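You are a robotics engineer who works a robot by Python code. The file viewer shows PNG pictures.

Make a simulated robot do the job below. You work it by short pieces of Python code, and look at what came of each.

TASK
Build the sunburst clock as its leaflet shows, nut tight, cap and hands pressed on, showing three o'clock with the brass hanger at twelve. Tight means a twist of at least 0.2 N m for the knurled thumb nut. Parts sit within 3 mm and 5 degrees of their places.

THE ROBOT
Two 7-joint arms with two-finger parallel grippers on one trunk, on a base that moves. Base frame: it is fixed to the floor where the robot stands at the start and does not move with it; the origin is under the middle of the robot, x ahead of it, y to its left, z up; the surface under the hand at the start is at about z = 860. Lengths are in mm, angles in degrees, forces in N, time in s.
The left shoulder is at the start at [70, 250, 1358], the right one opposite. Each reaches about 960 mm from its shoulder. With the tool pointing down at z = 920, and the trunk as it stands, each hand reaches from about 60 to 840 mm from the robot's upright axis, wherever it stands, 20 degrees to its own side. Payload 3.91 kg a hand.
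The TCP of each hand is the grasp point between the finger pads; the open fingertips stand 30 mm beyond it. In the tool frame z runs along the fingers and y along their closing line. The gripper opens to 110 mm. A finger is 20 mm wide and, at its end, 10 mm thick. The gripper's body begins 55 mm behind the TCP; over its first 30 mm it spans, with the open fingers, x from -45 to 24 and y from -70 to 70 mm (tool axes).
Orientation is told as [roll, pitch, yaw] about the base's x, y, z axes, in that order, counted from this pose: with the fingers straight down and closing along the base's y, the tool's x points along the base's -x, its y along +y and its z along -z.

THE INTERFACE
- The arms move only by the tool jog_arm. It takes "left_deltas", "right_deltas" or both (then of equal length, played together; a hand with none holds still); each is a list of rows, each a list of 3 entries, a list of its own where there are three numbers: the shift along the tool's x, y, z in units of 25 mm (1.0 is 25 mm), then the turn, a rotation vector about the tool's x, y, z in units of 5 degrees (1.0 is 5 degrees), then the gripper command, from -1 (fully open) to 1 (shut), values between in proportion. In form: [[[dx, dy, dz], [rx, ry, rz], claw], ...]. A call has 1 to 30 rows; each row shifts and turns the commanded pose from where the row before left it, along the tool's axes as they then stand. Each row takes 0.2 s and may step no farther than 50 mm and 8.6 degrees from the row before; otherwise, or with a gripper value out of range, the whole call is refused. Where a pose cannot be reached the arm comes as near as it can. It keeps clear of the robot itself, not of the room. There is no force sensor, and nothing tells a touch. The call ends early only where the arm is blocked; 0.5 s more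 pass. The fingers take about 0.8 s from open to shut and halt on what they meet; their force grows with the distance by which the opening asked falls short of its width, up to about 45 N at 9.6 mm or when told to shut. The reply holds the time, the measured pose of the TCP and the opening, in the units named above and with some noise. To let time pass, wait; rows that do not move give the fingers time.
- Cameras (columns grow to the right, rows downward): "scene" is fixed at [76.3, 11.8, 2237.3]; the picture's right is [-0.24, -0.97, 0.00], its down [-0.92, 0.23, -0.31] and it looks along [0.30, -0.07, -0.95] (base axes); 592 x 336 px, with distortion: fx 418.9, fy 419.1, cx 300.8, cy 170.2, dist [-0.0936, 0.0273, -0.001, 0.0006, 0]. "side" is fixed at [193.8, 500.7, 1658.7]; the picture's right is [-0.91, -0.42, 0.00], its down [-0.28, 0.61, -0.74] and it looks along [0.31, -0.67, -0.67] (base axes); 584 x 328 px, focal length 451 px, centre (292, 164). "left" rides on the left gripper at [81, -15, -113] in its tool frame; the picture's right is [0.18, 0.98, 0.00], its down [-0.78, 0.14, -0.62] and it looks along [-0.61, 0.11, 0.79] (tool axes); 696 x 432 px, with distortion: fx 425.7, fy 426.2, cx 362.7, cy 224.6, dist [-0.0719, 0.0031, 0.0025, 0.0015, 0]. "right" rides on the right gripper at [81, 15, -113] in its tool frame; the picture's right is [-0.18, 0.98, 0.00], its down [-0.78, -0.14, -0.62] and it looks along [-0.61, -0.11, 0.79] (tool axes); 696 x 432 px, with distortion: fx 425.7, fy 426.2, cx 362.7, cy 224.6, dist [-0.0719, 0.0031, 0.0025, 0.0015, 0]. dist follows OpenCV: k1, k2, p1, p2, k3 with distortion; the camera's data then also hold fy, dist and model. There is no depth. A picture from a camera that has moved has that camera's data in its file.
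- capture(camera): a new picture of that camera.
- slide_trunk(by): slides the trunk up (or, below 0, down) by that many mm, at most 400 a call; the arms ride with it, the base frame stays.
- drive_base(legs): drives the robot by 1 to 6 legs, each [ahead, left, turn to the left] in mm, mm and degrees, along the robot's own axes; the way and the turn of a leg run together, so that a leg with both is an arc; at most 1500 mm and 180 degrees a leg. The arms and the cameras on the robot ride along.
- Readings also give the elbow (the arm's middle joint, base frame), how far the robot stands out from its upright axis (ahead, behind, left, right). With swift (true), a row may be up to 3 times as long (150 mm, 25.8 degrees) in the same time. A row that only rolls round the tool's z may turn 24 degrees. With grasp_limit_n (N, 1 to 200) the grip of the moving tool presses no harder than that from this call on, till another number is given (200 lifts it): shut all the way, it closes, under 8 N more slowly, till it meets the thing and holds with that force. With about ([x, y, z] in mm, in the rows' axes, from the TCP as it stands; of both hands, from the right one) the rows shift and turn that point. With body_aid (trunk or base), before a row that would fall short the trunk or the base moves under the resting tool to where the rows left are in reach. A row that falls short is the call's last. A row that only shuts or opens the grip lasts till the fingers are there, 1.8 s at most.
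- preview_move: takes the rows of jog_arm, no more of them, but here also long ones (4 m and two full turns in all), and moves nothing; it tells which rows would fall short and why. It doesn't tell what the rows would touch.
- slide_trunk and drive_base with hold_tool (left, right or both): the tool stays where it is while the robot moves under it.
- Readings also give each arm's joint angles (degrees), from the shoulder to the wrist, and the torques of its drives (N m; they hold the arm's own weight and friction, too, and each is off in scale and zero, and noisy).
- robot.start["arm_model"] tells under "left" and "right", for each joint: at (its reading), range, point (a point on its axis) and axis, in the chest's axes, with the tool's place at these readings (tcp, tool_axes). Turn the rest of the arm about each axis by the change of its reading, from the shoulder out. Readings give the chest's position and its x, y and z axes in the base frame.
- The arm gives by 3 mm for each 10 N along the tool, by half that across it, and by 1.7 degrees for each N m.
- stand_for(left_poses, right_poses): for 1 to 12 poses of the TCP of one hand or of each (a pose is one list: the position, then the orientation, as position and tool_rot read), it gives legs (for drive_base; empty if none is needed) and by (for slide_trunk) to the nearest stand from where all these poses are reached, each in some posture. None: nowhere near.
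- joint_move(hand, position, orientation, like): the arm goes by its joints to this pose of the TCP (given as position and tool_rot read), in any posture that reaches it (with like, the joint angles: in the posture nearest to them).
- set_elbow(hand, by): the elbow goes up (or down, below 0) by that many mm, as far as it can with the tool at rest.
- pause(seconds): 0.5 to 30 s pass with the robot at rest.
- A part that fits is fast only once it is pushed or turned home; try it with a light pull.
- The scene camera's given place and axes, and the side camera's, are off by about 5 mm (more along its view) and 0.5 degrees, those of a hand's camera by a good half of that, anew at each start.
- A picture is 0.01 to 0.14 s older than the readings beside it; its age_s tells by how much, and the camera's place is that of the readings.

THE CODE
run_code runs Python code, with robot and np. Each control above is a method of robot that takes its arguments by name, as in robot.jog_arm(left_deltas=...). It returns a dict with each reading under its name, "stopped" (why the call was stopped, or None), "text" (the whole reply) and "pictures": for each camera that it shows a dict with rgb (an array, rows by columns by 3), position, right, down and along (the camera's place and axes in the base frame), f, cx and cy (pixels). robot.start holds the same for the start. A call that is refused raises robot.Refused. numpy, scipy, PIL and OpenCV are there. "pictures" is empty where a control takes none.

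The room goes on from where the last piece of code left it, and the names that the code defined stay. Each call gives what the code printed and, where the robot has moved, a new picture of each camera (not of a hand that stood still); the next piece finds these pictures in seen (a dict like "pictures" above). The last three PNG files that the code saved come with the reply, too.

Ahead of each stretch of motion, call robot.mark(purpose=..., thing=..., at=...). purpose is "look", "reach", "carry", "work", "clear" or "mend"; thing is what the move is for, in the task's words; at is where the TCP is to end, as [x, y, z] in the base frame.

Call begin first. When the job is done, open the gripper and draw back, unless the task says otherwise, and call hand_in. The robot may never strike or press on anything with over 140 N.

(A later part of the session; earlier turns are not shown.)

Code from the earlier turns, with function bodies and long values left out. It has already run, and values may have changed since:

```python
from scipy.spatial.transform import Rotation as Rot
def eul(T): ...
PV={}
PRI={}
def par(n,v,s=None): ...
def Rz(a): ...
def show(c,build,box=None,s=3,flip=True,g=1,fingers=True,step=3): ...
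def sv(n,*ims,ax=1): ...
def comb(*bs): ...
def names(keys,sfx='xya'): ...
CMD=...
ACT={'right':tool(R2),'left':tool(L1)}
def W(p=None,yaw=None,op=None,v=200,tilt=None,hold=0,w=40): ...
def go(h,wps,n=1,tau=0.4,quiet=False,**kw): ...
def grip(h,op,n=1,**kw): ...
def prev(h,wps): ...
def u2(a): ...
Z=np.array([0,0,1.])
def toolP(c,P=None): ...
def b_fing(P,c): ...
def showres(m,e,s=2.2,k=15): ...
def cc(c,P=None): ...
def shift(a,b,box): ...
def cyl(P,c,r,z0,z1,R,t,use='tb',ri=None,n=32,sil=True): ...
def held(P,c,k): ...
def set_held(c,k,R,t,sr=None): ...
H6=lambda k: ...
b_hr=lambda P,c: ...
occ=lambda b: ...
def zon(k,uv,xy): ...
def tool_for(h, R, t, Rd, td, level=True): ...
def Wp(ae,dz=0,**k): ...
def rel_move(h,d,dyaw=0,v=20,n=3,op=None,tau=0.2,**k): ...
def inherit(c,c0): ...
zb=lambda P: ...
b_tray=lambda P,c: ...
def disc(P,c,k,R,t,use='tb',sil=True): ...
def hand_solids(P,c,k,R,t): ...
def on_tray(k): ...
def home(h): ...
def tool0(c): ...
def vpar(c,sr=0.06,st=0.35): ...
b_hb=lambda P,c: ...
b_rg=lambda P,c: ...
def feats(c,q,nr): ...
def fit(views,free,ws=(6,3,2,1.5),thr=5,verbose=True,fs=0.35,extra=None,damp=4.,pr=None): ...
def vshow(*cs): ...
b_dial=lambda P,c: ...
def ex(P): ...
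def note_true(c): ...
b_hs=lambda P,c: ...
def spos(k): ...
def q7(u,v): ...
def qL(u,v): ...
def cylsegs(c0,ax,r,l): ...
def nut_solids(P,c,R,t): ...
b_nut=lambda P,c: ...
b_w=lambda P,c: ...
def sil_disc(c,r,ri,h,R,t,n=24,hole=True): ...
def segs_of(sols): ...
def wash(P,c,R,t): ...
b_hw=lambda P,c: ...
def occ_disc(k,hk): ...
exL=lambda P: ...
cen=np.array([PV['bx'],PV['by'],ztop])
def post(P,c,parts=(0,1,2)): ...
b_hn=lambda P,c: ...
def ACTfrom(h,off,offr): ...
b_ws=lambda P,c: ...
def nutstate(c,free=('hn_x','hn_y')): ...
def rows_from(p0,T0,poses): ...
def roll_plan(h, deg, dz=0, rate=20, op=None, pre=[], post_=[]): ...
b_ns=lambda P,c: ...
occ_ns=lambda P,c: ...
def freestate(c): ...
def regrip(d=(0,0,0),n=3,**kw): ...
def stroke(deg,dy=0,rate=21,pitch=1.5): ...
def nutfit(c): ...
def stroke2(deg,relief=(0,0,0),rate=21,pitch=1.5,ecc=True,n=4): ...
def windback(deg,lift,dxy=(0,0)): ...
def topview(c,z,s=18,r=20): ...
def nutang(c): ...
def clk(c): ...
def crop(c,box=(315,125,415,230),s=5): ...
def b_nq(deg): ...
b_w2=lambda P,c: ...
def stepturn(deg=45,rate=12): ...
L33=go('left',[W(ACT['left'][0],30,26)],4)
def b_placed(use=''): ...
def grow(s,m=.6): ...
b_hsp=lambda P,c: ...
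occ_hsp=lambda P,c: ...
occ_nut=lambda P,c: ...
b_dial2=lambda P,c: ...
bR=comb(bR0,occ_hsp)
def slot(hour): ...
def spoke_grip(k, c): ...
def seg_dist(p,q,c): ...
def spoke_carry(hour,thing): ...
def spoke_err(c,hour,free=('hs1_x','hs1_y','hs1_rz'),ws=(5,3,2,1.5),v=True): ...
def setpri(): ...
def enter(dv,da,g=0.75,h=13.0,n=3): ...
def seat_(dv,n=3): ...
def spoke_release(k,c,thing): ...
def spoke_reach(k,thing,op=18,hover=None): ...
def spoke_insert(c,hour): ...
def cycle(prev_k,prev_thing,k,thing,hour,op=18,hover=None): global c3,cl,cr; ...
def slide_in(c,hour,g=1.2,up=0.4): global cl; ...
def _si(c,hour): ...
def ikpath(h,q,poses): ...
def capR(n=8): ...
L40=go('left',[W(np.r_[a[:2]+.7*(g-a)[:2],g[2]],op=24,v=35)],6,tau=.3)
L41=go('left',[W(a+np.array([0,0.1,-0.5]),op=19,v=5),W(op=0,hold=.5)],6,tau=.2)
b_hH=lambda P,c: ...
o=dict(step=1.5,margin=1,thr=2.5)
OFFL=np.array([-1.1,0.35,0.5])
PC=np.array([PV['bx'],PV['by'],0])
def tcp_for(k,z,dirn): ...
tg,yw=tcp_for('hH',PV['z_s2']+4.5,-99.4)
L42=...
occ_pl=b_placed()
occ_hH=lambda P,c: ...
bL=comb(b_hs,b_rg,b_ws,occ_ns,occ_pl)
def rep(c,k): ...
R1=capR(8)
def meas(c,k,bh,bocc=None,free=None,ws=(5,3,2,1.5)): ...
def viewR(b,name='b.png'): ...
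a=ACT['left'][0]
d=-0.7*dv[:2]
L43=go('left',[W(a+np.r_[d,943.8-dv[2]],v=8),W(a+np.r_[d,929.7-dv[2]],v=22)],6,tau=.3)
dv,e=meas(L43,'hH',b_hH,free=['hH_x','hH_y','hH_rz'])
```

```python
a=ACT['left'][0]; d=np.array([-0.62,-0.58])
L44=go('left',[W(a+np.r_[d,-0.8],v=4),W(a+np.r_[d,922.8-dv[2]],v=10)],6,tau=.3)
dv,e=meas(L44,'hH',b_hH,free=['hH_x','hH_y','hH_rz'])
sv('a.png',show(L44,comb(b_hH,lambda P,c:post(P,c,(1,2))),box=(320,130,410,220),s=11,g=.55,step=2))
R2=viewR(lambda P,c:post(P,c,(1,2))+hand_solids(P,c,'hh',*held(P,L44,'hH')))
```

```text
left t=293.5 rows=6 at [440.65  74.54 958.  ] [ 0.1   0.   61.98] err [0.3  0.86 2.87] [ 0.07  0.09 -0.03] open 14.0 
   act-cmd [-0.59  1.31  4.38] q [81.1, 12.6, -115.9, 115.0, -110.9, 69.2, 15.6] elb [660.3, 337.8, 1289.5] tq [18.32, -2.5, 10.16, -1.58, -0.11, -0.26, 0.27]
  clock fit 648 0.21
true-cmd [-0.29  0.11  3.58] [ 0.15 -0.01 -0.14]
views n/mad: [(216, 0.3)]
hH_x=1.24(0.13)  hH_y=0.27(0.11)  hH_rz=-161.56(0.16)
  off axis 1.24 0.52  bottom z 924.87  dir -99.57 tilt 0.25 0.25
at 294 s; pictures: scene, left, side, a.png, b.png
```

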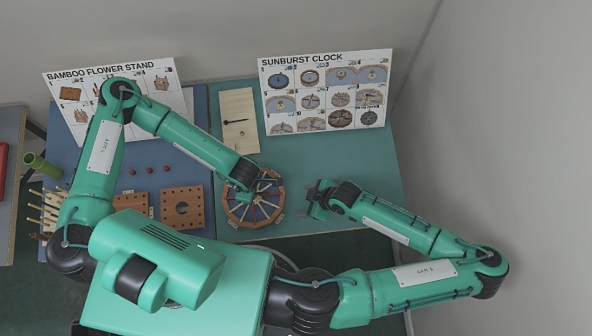

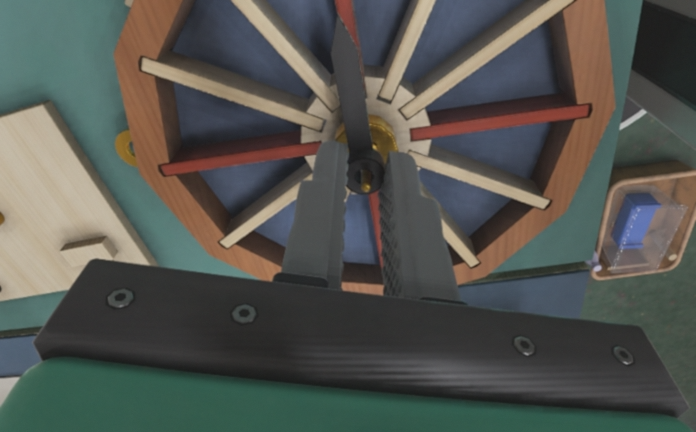

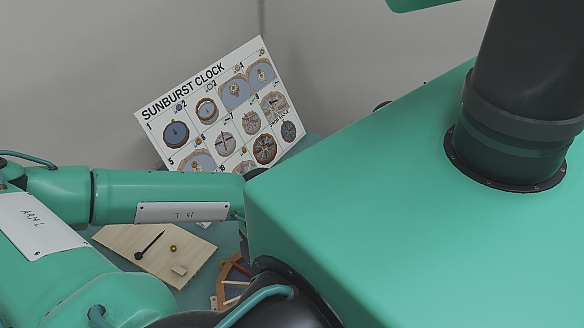

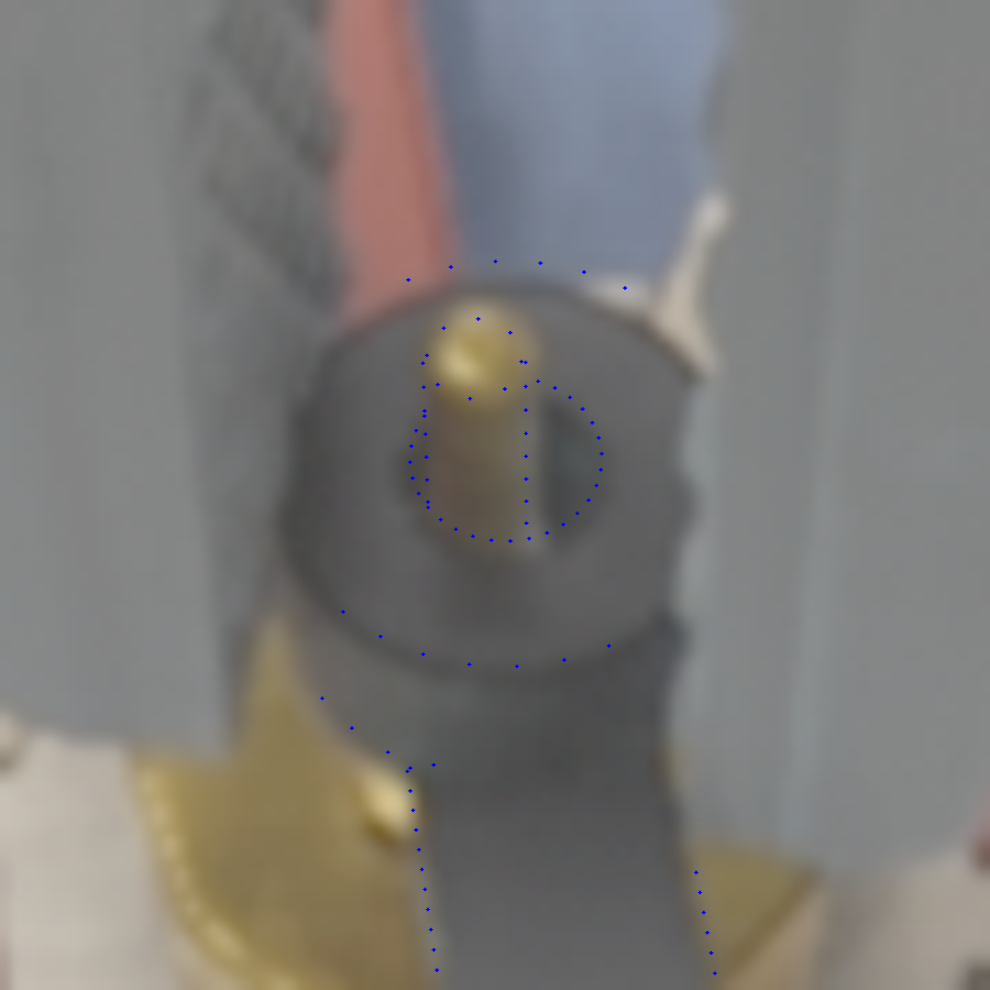

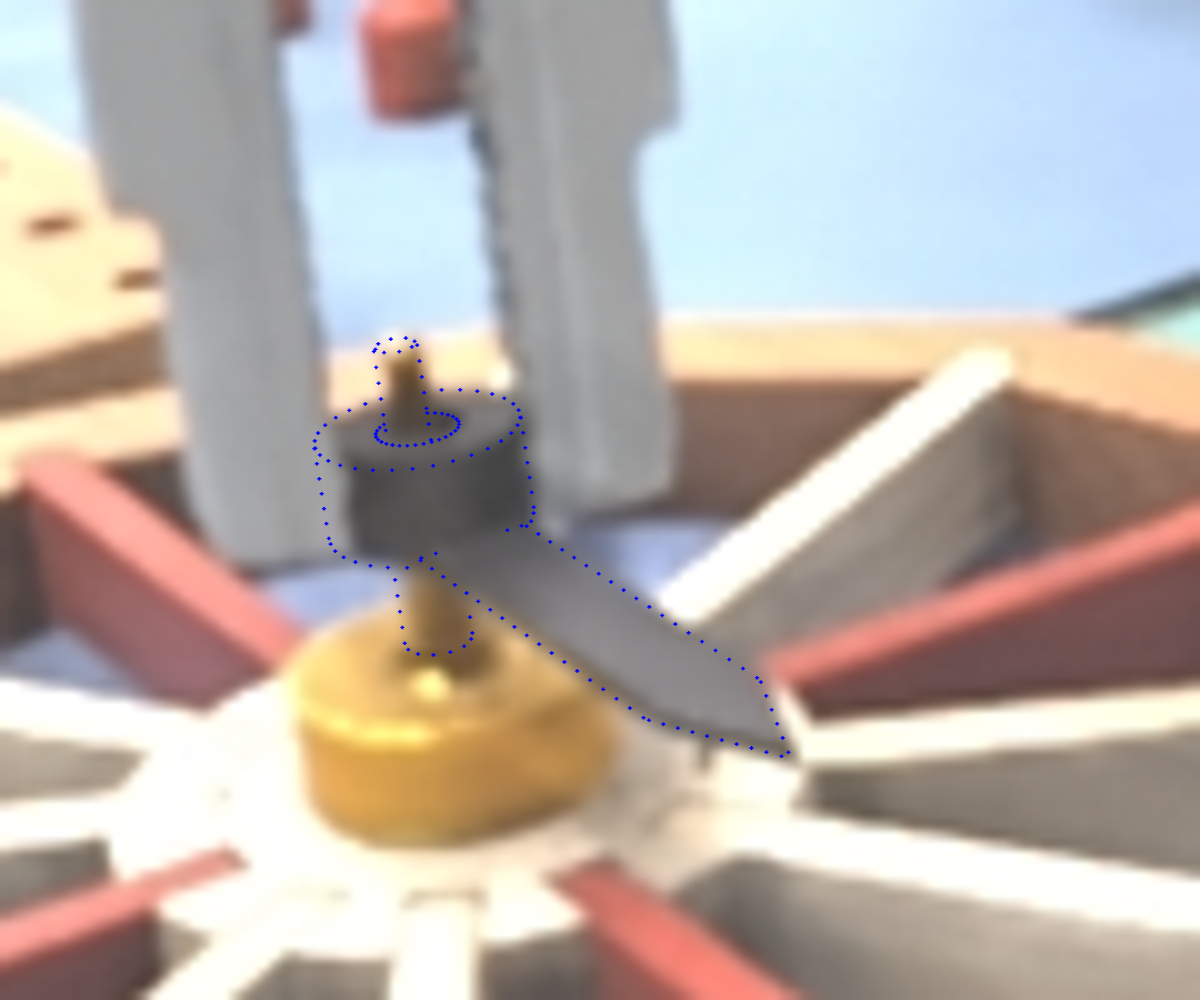

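```python
PV['hH_x']=0.62; PV['hH_y']=0.2; dv,e=rep(L44,'hH')
a=ACT['left'][0]
L45=go('left',[W(a+np.array([-0.85,-0.05,-0.2]),v=2.5)],6,tau=.3)
dv,e=meas(L45,'hH',b_hH)
sv('a.png',show(L45,comb(b_hH,lambda P,c:post(P,c,(1,2))),box=(320,130,410,220),s=11,g=.55,step=2))
R2=viewR(lambda P,c:post(P,c,(1,2))+hand_solids(P,c,'hh',*held(P,L45,'hH')))
```

```text
off axis 1.01 -0.06  bottom z 924.87  dir -99.57 tilt 0.25 0.25
left t=294.5 rows=4 at [439.33  74.34 955.13] [-0.08 -0.2  62.01] err [-0.77  1.05 -1.87] [-0.09 -0.16  0.02] open 14.0 
   act-cmd [-1.05  1.16  1.71] q [80.9, 12.4, -116.1, 115.0, -111.3, 69.4, 16.0] elb [661.5, 335.3, 1284.0] tq [18.74, -2.56, 11.27, 0.04, 0.09, -0.69, 0.28]
  clock fit 637 0.2
true-cmd [-0.63  0.48  1.67] [-0.02 -0.22 -0.12]
  off axis -0.05 0.32  bottom z 922.77  dir -99.55 tilt 0.48 0.40
at 295 s; pictures: scene, side, a.png, b.png
```

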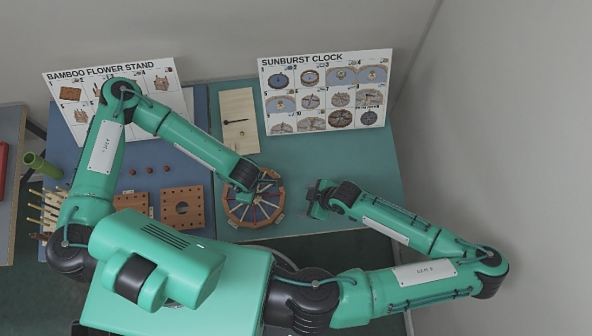

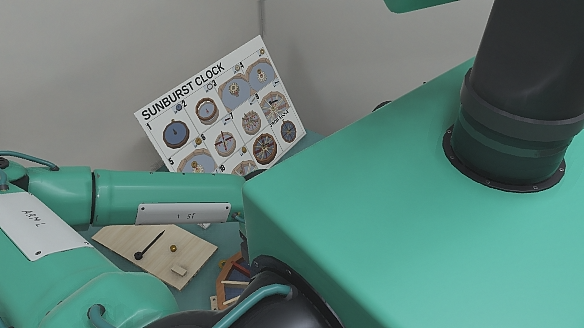

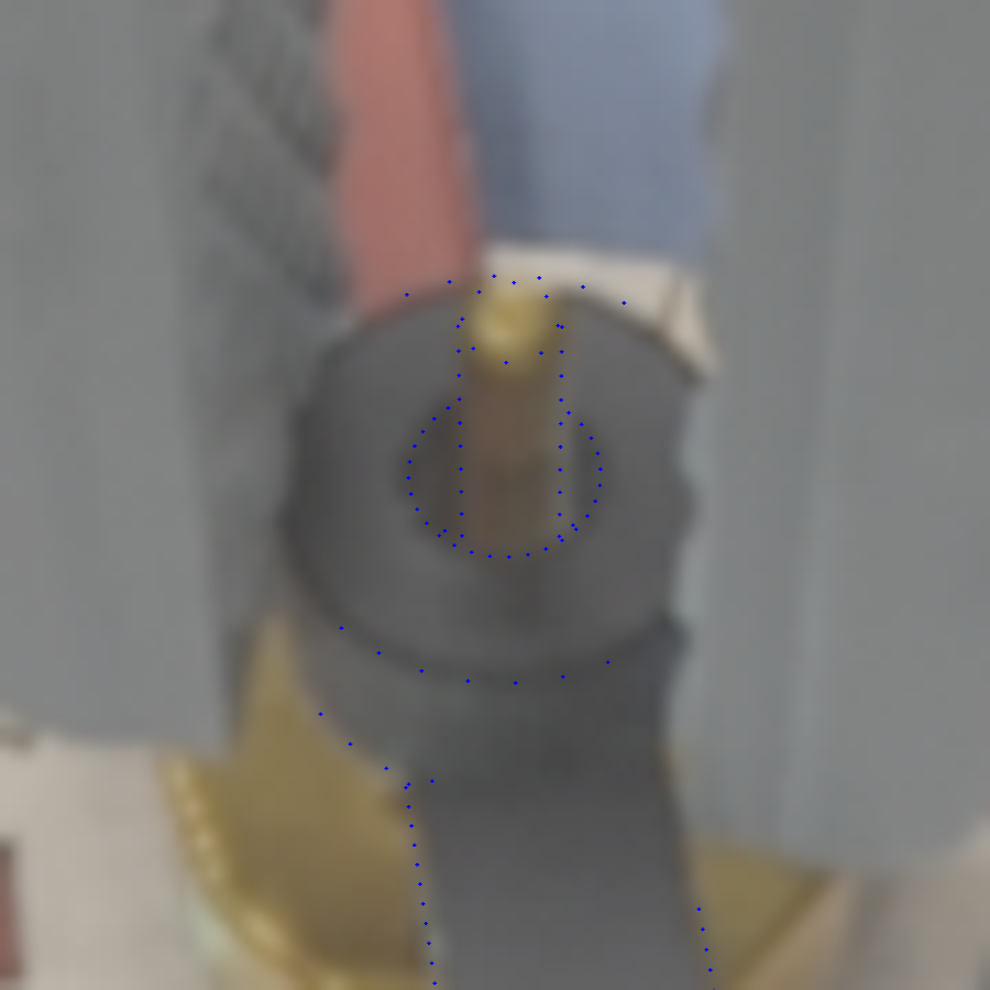

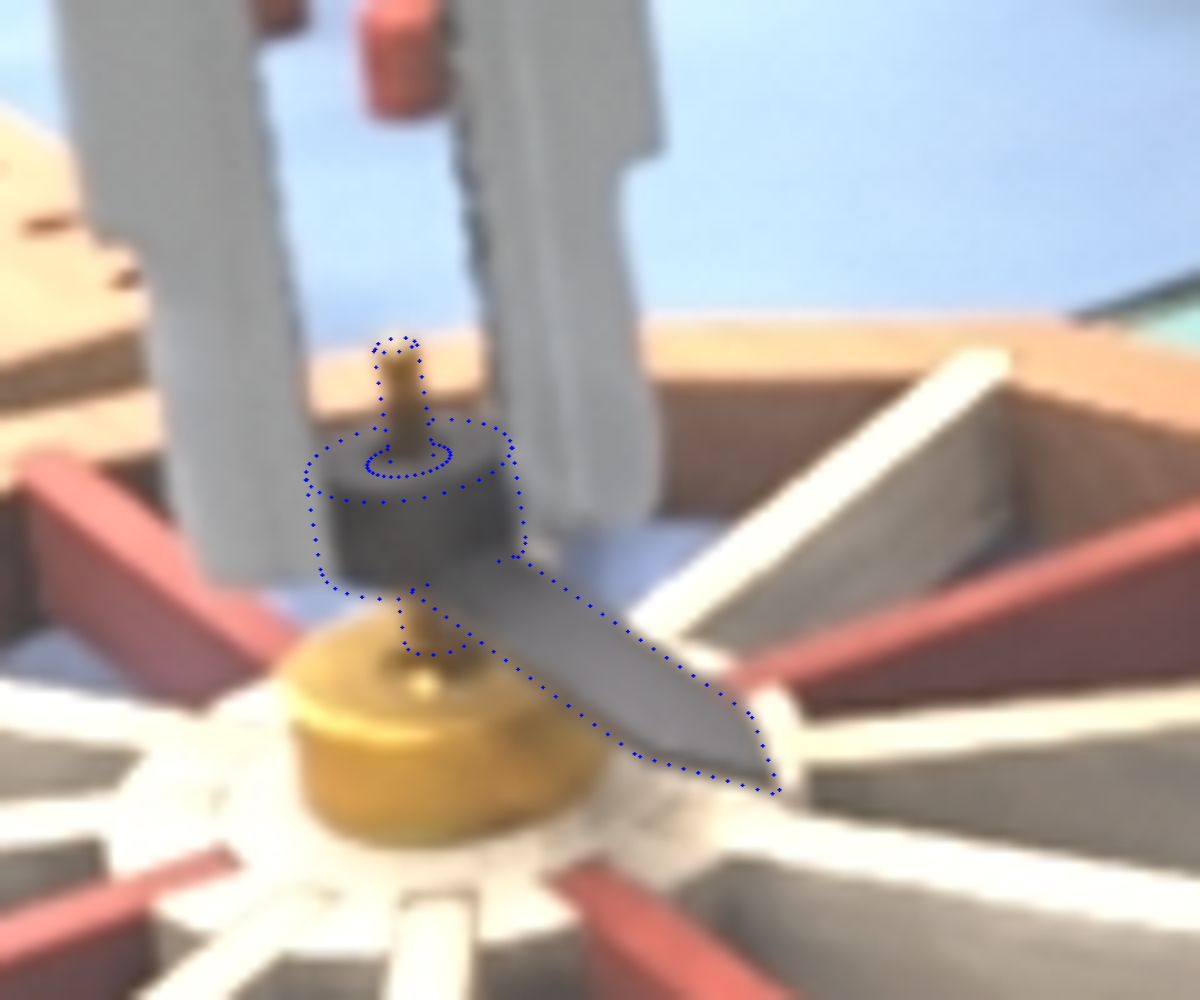

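```python
def viewR(b,name='b.png',box=(330,150,450,250)):
    r=capR(8); M,es=fit([(r,bR,dict(step=3))],vpar(r)[:3],ws=(2,1.5),verbose=False,damp=1.)
    sv(name,show(r,b,box=box,s=10,step=1.5)); return r
a=ACT['left'][0]
robot.mark(purpose='work',thing='hour hand',at=(a+(PV['z_th']-dv[2])*Z).tolist())
L46=go('left',[W(a+np.r_[-0.1,-0.1,PV['z_th']-dv[2]-4.6],v=14,hold=.3)],6,tau=.3)
dv,e=meas(L46,'hH',b_hH)
sv('a.png',show(L46,comb(b_hH,lambda P,c:post(P,c,(1,2))),box=(320,130,410,220),s=11,g=.55,step=2))
R3=viewR(lambda P,c:post(P,c,(1,2))+hand_solids(P,c,'hh',*held(P,L46,'hH')))
```

```text
left t=296.2 rows=8 at [439.93  74.39 948.8 ] [-0.11 -0.13 62.03] err [0.27 0.83 5.65] [0.05 0.13 0.02] open 14.0 
   act-cmd [-0.36  1.31  7.33] q [80.2, 12.3, -116.4, 114.3, -111.9, 69.0, 15.7] elb [662.4, 337.5, 1280.5] tq [15.22, -3.65, 8.97, -1.21, 0.13, -1.48, 0.24]
  clock fit 656 0.22
true-cmd [-0.04  1.07  6.97] [-0.02 -0.16 -0.1 ]
  off axis 0.43 0.79  bottom z 916.12  dir -99.54 tilt 0.46 0.34
at 296 s; pictures: scene, left, side, a.png, b.png
```

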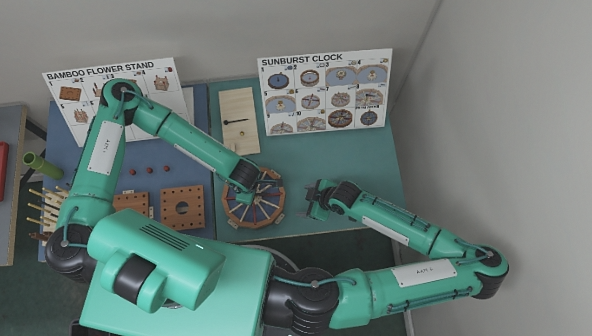

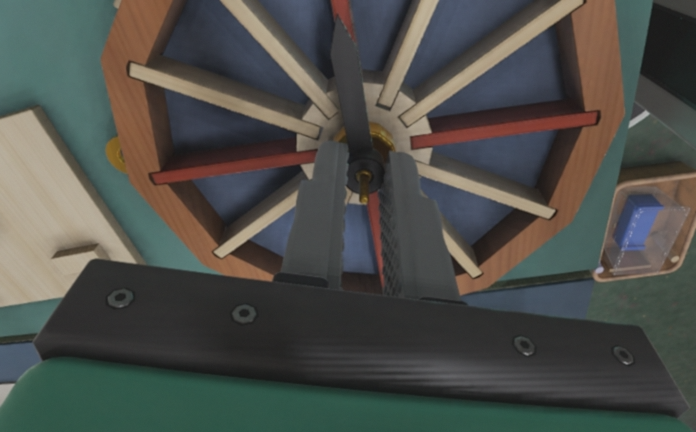

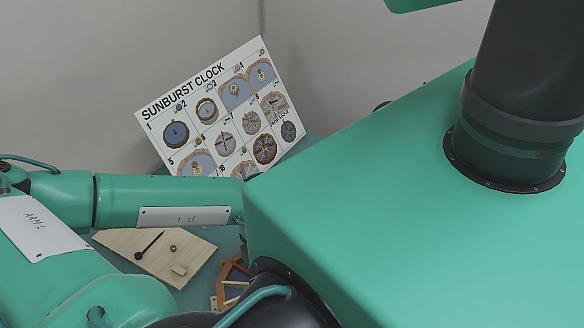

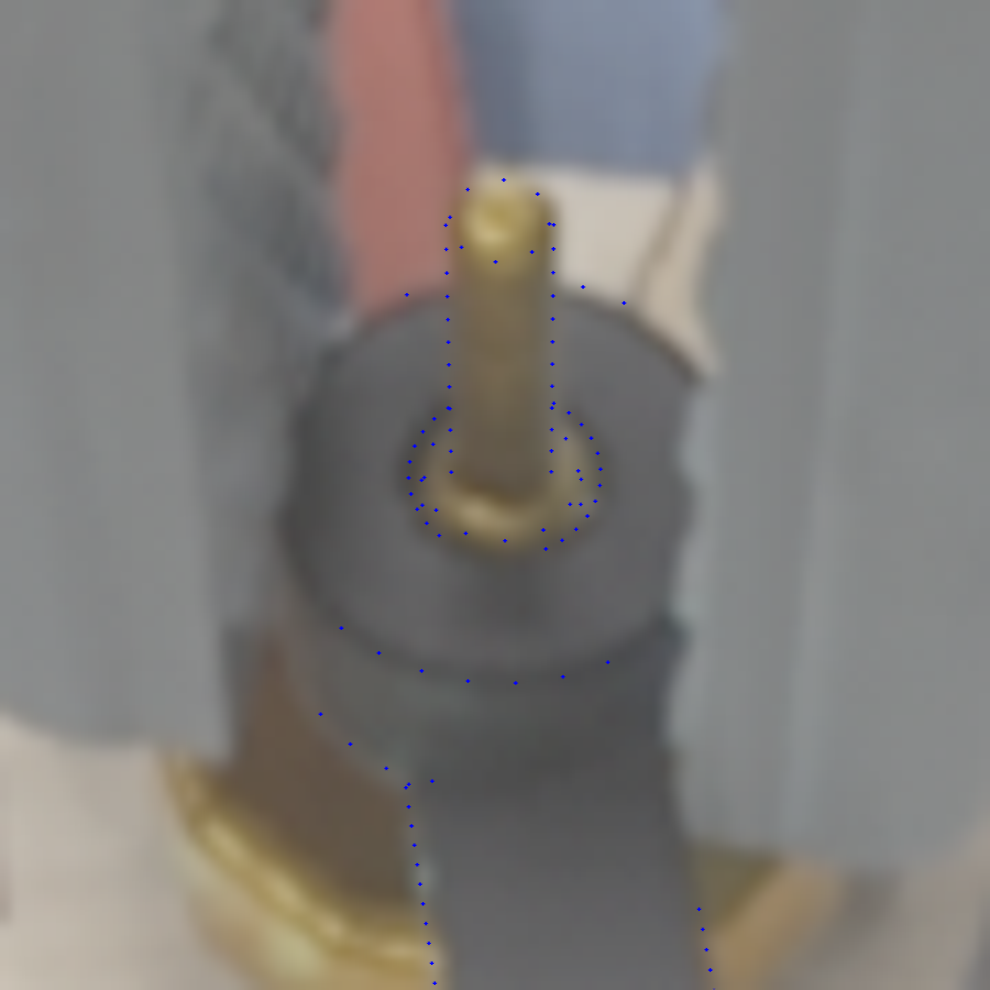

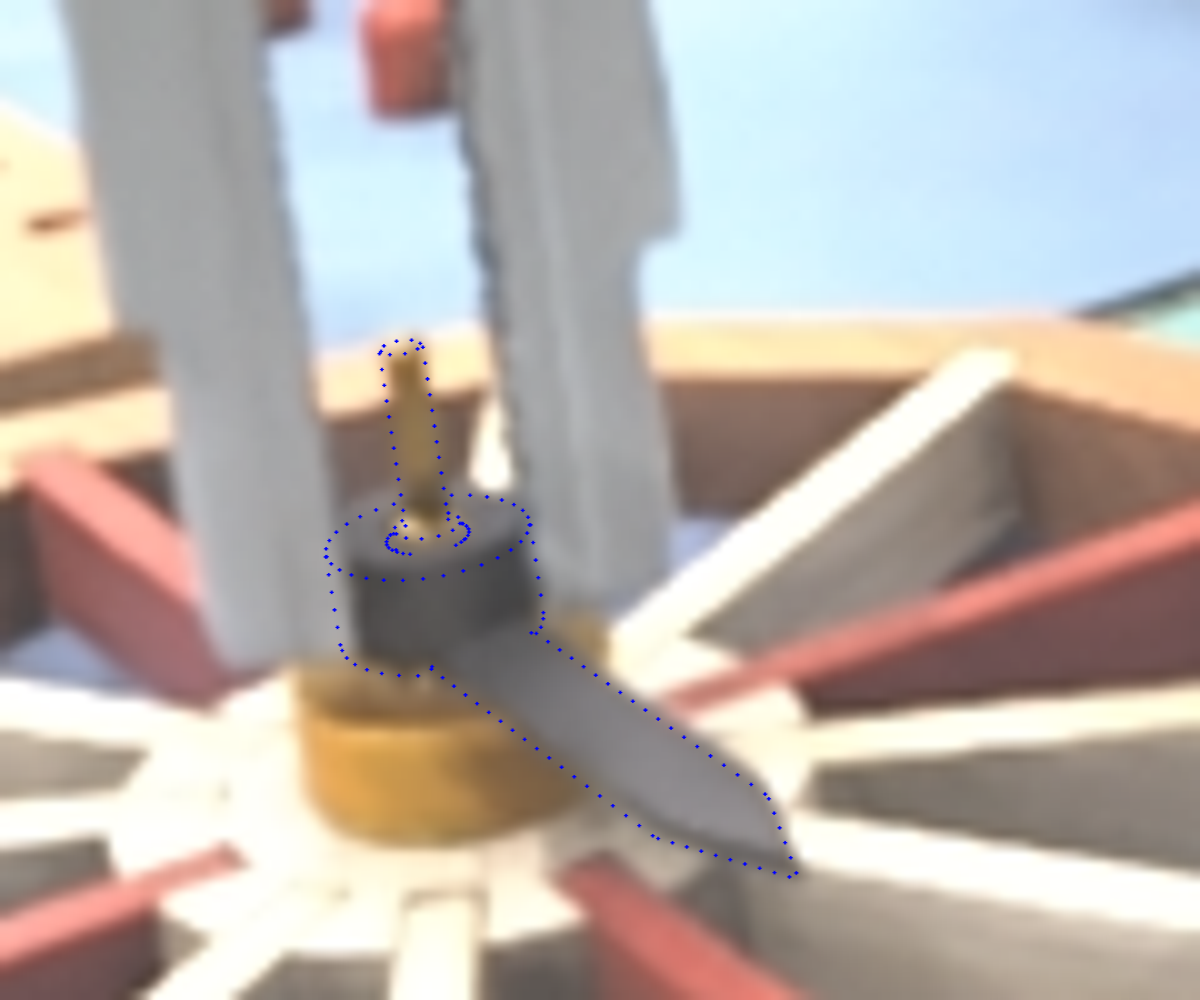

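```python
a=ACT['left'][0]
L47=go('left',[W(a+np.r_[-0.7,-1.0,-5.0],v=12,hold=.3)],6,tau=.3)
dv,e=meas(L47,'hH',b_hH)
sv('a.png',show(L47,comb(b_hH,lambda P,c:post(P,c,(1,2))),box=(320,130,410,220),s=11,g=.55,step=2))
R4=viewR(lambda P,c:post(P,c,(1,2))+hand_solids(P,c,'hh',*held(P,L47,'hH')))
```

```text
left t=297.5 rows=6 at [439.58  74.18 947.88] [-0.19 -0.29 61.84] err [0.03 1.03 4.44] [-0.04 -0.1  -0.18] open 14.0 
   act-cmd [-0.01  2.1  11.41] q [80.2, 12.1, -116.5, 114.1, -112.0, 69.2, 15.7] elb [657.6, 333.0, 1280.5] tq [10.71, -5.37, 6.35, -2.63, 0.1, -2.48, 0.27]
  clock fit 650 0.23
true-cmd [ 0.64  2.02 11.69] [-0.13 -0.35 -0.27]
  off axis 0.52 0.79  bottom z 915.84  dir -99.71 tilt 0.63 0.48
at 298 s; pictures: scene, side, a.png, b.png
```

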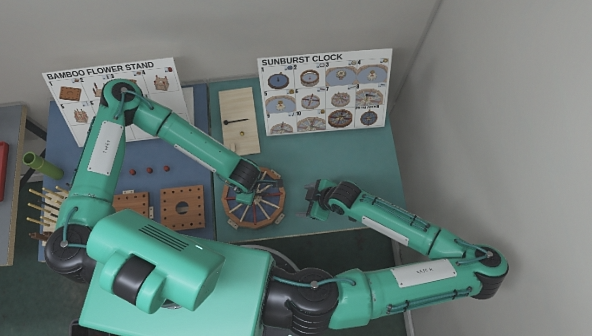

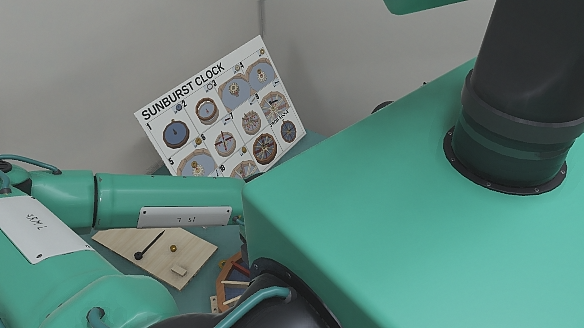

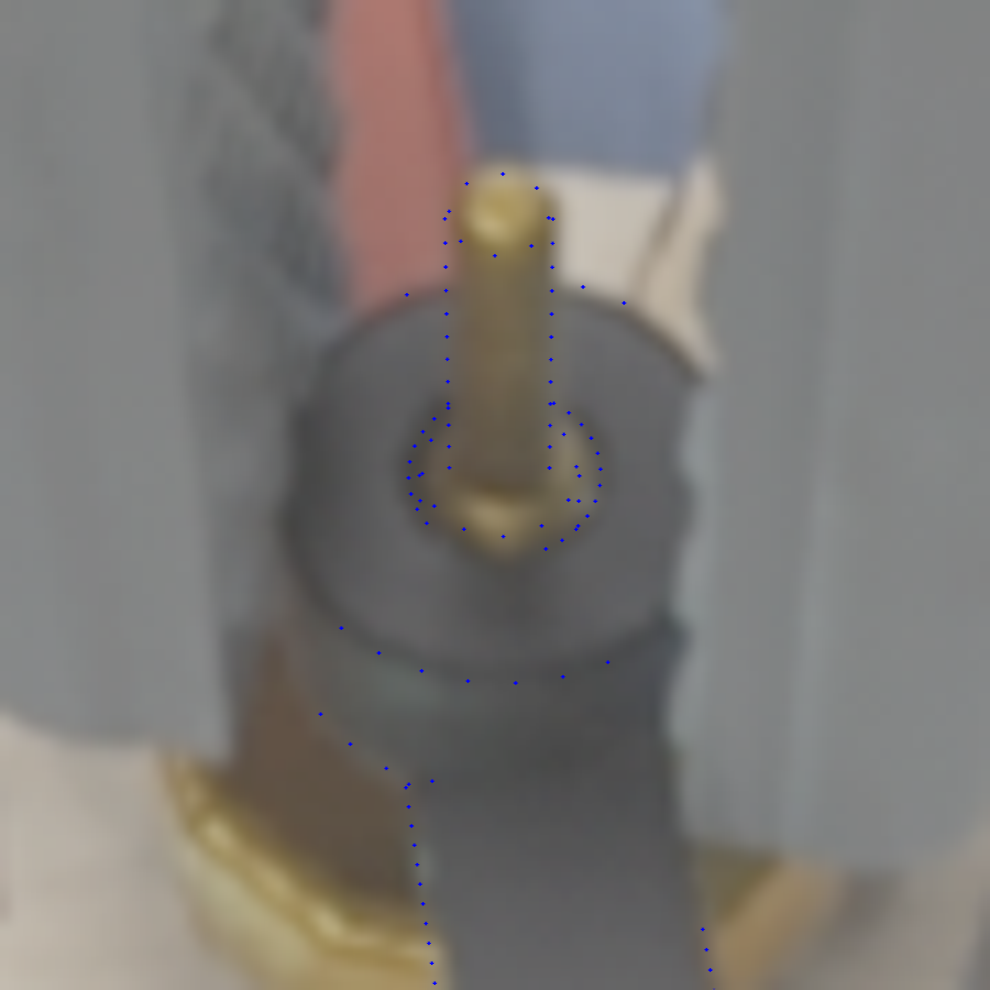

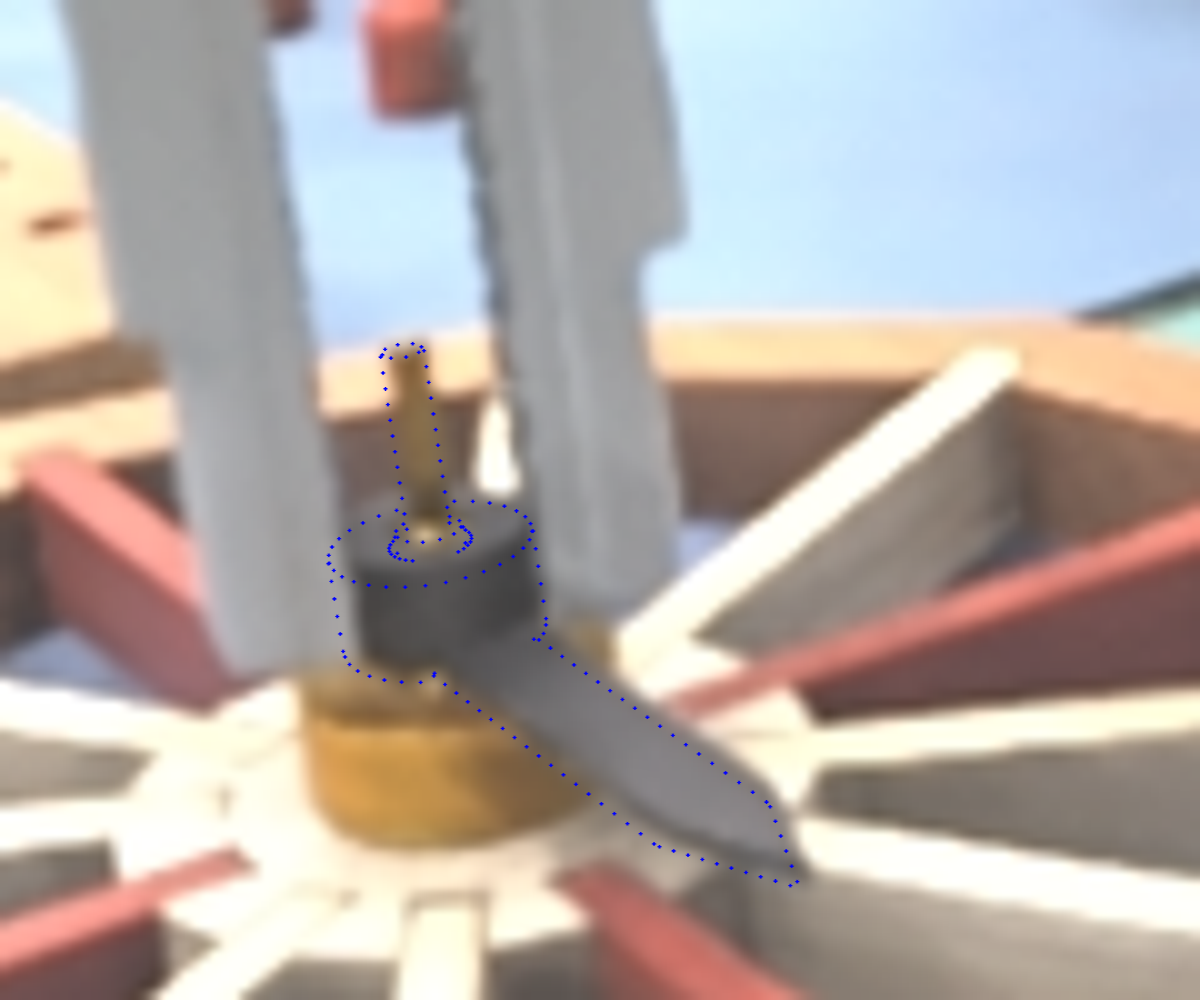

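```python
a,T=ACT['left']; cur=a-CMD['left'][0]; print(cur)
def unload(off=(-0.6,0.6,1.6)):
    a=ACT['left'][0]; d=(a-CMD['left'][0])-np.array(off)
    return go('left',[W(a+d*[.7,.7,1],v=25)],4,tau=.2)
L48=unload(); dv,e=meas(L48,'hH',b_hH)
R5=viewR(lambda P,c:post(P,c,(1,2))+hand_solids(P,c,'hh',*held(P,L48,'hH')),'a.png')
a=ACT['left'][0]
L49=go('left',[W(a,hold=.4),W(a+3.2*Z,v=10)],4,tau=.2,grasp_limit_n=2); dv2,e2=meas(L49,'hH',b_hH)
R6=viewR(lambda P,c:post(P,c,(1,2))+hand_solids(P,c,'hh',*held(P,L48,'hH')),'b.png')
sv('c.png',show(L49,lambda P,c:post(P,c,(1,2))+hand_solids(P,c,'hh',*held(P,L48,'hH')),box=(320,130,410,220),s=11,g=.55,step=2))
```

```text
[ 0.64  2.02 11.69]
left t=298.5 rows=4 at [439.87  74.99 948.31] [ 0.28 -0.01 61.87] err [-1.23 -0.11 -9.94] [0.55 0.37 0.02] open 14.0 
   act-cmd [-0.58  1.91  1.75] q [80.2, 12.6, -116.3, 114.4, -111.7, 68.8, 15.3] elb [659.3, 338.1, 1279.2] tq [19.76, -2.4, 11.74, 0.03, 0.11, -0.29, 0.37]
  clock fit 652 0.21
true-cmd [-0.04  1.07  1.5 ] [ 0.33 -0.04 -0.25]
  off axis 0.40 0.81  bottom z 915.73  dir -99.69 tilt 0.09 0.33
left t=299.9 rows=5 at [440.04  73.53 951.58] [-0.03  0.05 62.09] err [-0.38 -0.62  0.32] [-0.22  0.13  0.21] open 14.9 
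   act-cmd [-0.42  0.45  1.82] q [80.3, 12.7, -116.2, 114.8, -111.9, 69.1, 15.9] elb [660.3, 337.6, 1281.8] tq [20.77, -2.66, 11.85, -0.03, 0.17, -0.22, 0.22]
  clock fit 629 0.23
true-cmd [-0.13  0.91  1.15] [ 0.04  0.05 -0.12]
  off axis 0.42 0.53  bottom z 918.58  dir -99.55 tilt 0.34 0.16
at 300 s; pictures: scene, side, a.png, b.png, c.png
```

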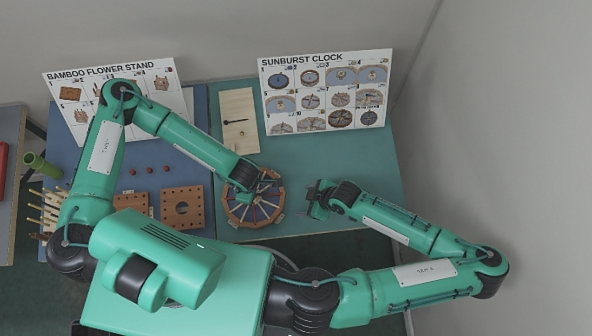

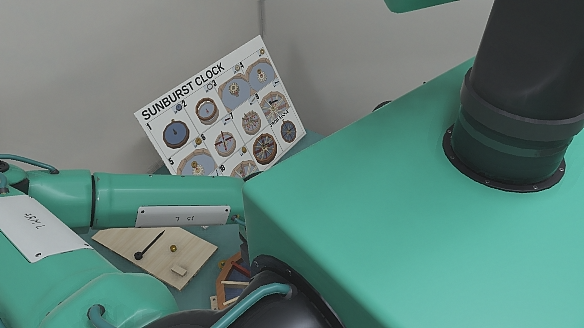

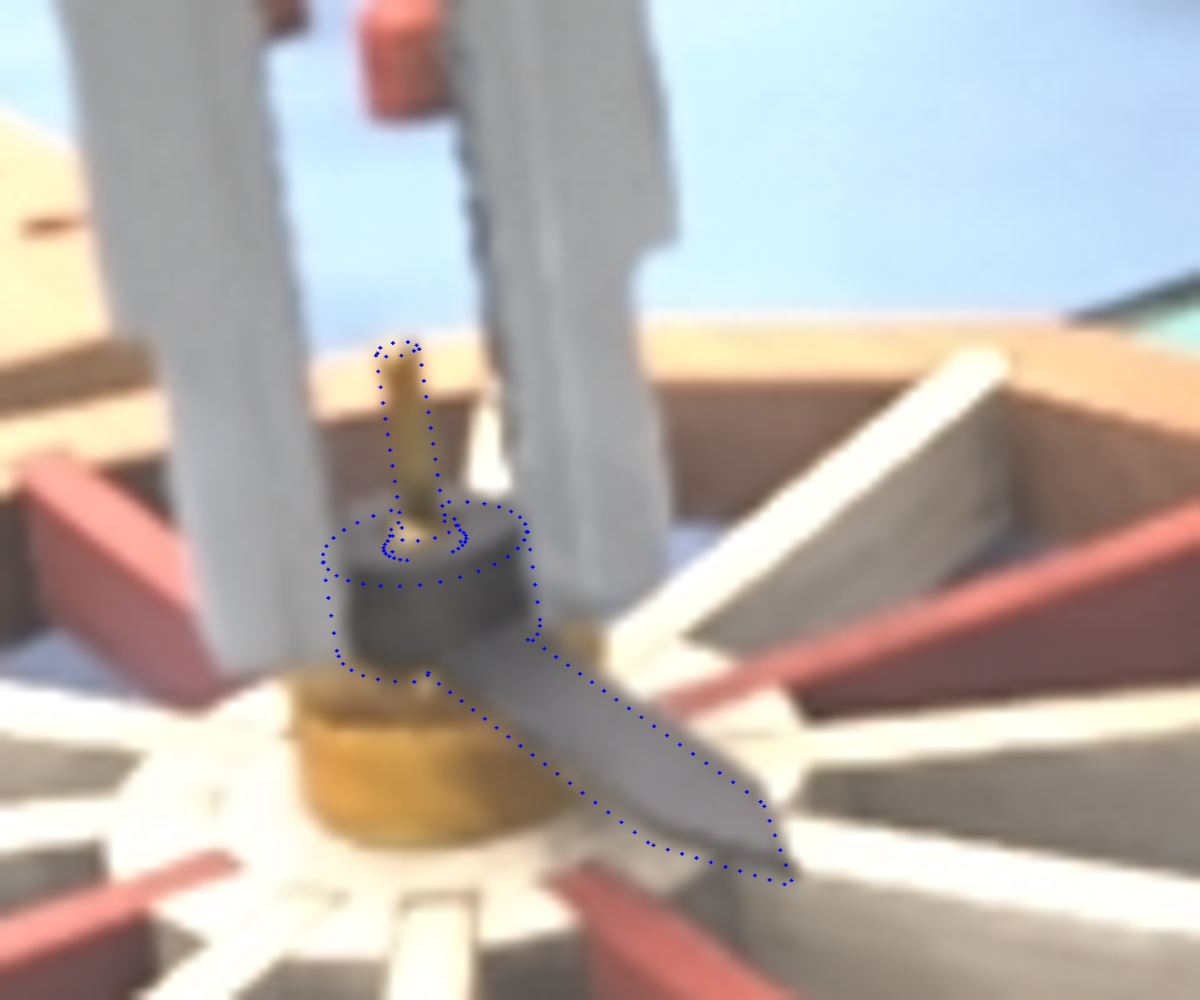

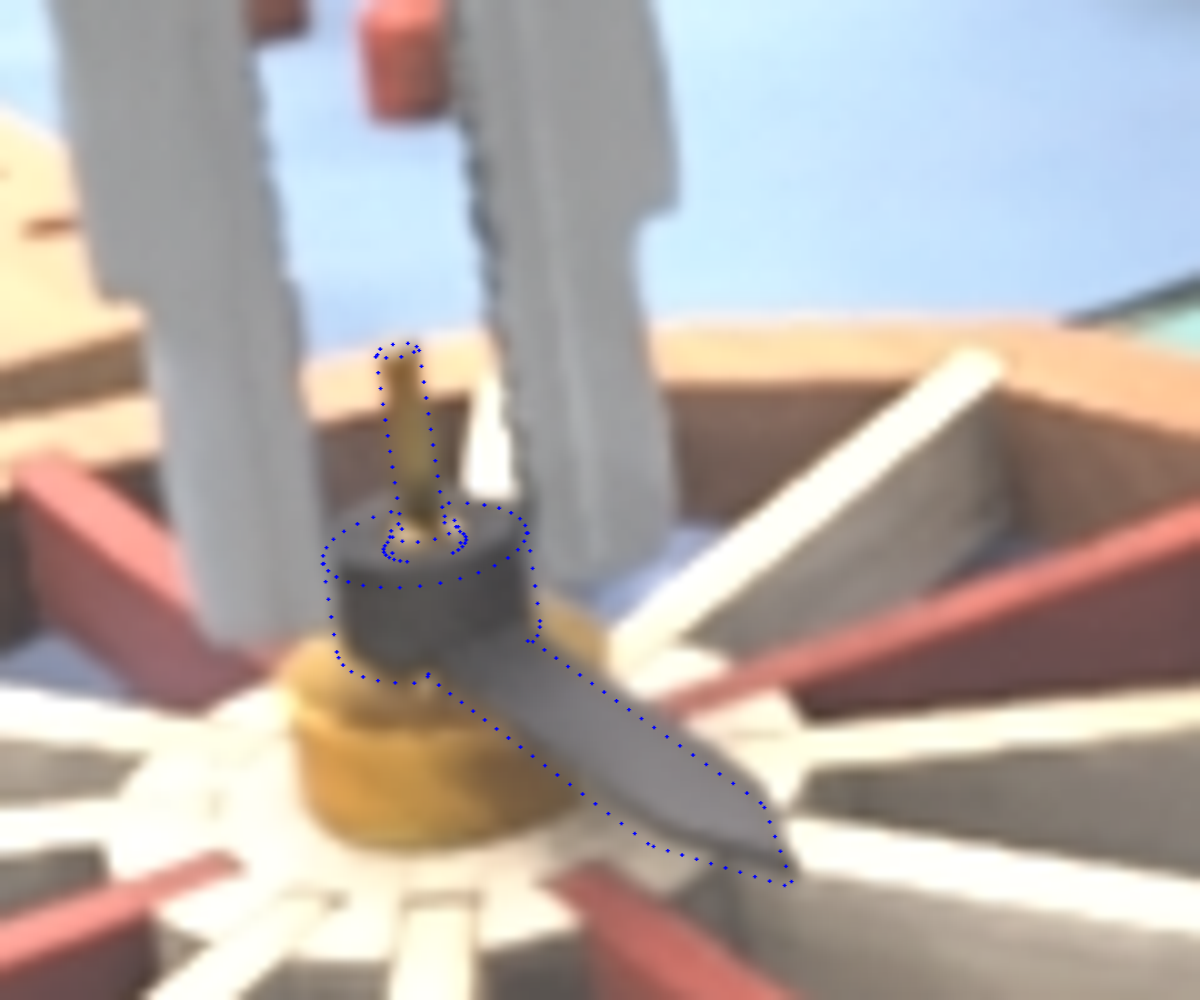

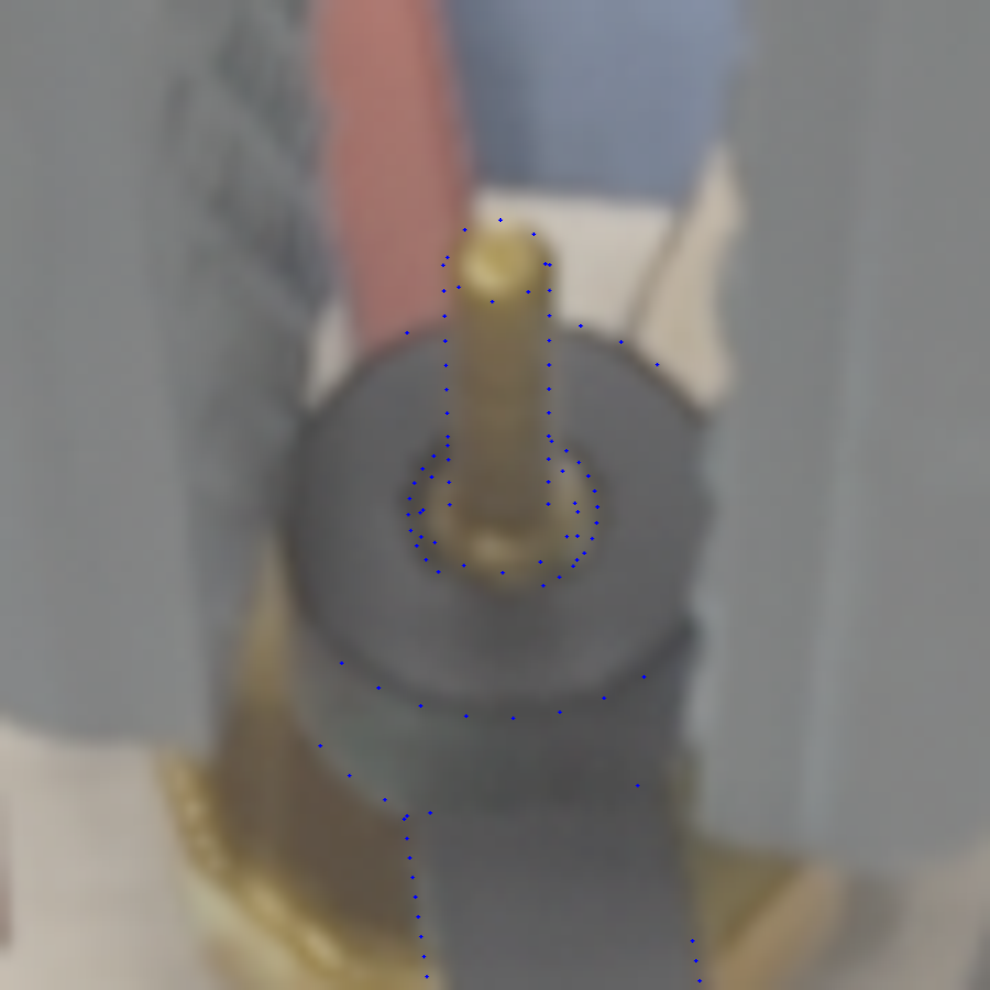

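```python
R_,t_=held(PV,L48,'hH'); par('hp_a',-99.6); par('hp_z',916.2)
b_hp=lambda P,c:hand_solids(P,c,'hh',Rz(P['hp_a']),[P['bx'],P['by'],P['hp_z']])
occ_hp=lambda P,c:[dict(s,use='') for s in b_hp(P,c) if 'loops' in s]
ACTfrom('left',(-0.9,0.3,1.3),[0.1,0.1,-0.1]); a=ACT['left'][0]
robot.mark(purpose='clear',thing='hour hand',at=(a+12*Z).tolist())
go('left',[W(a+0.5*Z,op=24,hold=.2),W(a+12*Z,v=60)],1,tau=.2,quiet=True,grasp_limit_n=200)
ACTfrom('left',(-1.0,0.0,1.2),[0.1,0.1,-0.1]); a=ACT['left'][0]
g=np.array([PV['mh_x'],PV['mh_y'],902.0])
robot.mark(purpose='reach',thing='minute hand',at=g.tolist())
L50=go('left',[W(np.r_[a[:2]+[4,0],990],v=110),W(np.array([520,88,988.]),66,v=200),W(np.r_[g[:2]-[8,0],945],80,28,v=220,tilt=(0,0)),W(g+18*Z,v=100),W(g,v=45)],6)
vpar(L50); b_t3=comb(b_tray,on_tray('mh'),on_tray('c')); M,es=fit([(L50,b_t3,dict(step=3))],vpar(L50),ws=(6,3,2,1.5)); note_true(L50); print(toolP(L50)[0],eul(toolP(L50)[1]))
sv('a.png',show(L50,b_t3))
R7=viewR(comb(b_hp,lambda P,c:post(P,c,(1,2))),'b.png')
```

```text
left t=304.9 rows=14 at [734.44 113.41 902.25] [ 0.12 -0.07 80.02] err [-1.16  1.08  0.25] [ 0.12 -0.07  0.02] open 27.5 
   act-cmd [-2.16  1.08  1.45] q [79.2, 26.1, -113.7, 80.4, -95.8, 60.5, -16.8] elb [673.0, 426.4, 1281.8] tq [24.85, -1.01, 11.26, -3.27, 0.02, -0.15, 0.18]
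views n/mad: [(423, 0.15)]
v152_r0=-0.01(0.06)  v152_r1=0.09(0.04)  v152_r2=-0.13(0.03)  v152_t0=0.22(0.04)  v152_t1=-0.57(0.09)  v152_t2=-0.20(0.12)
true-cmd [-1.93  0.52  1.25] [ 0.35 -0.08 -0.21]
[734.66 112.85 902.05] [ 0.21 -0.04 79.89]
at 305 s; pictures: scene, left, side, a.png, b.png
```

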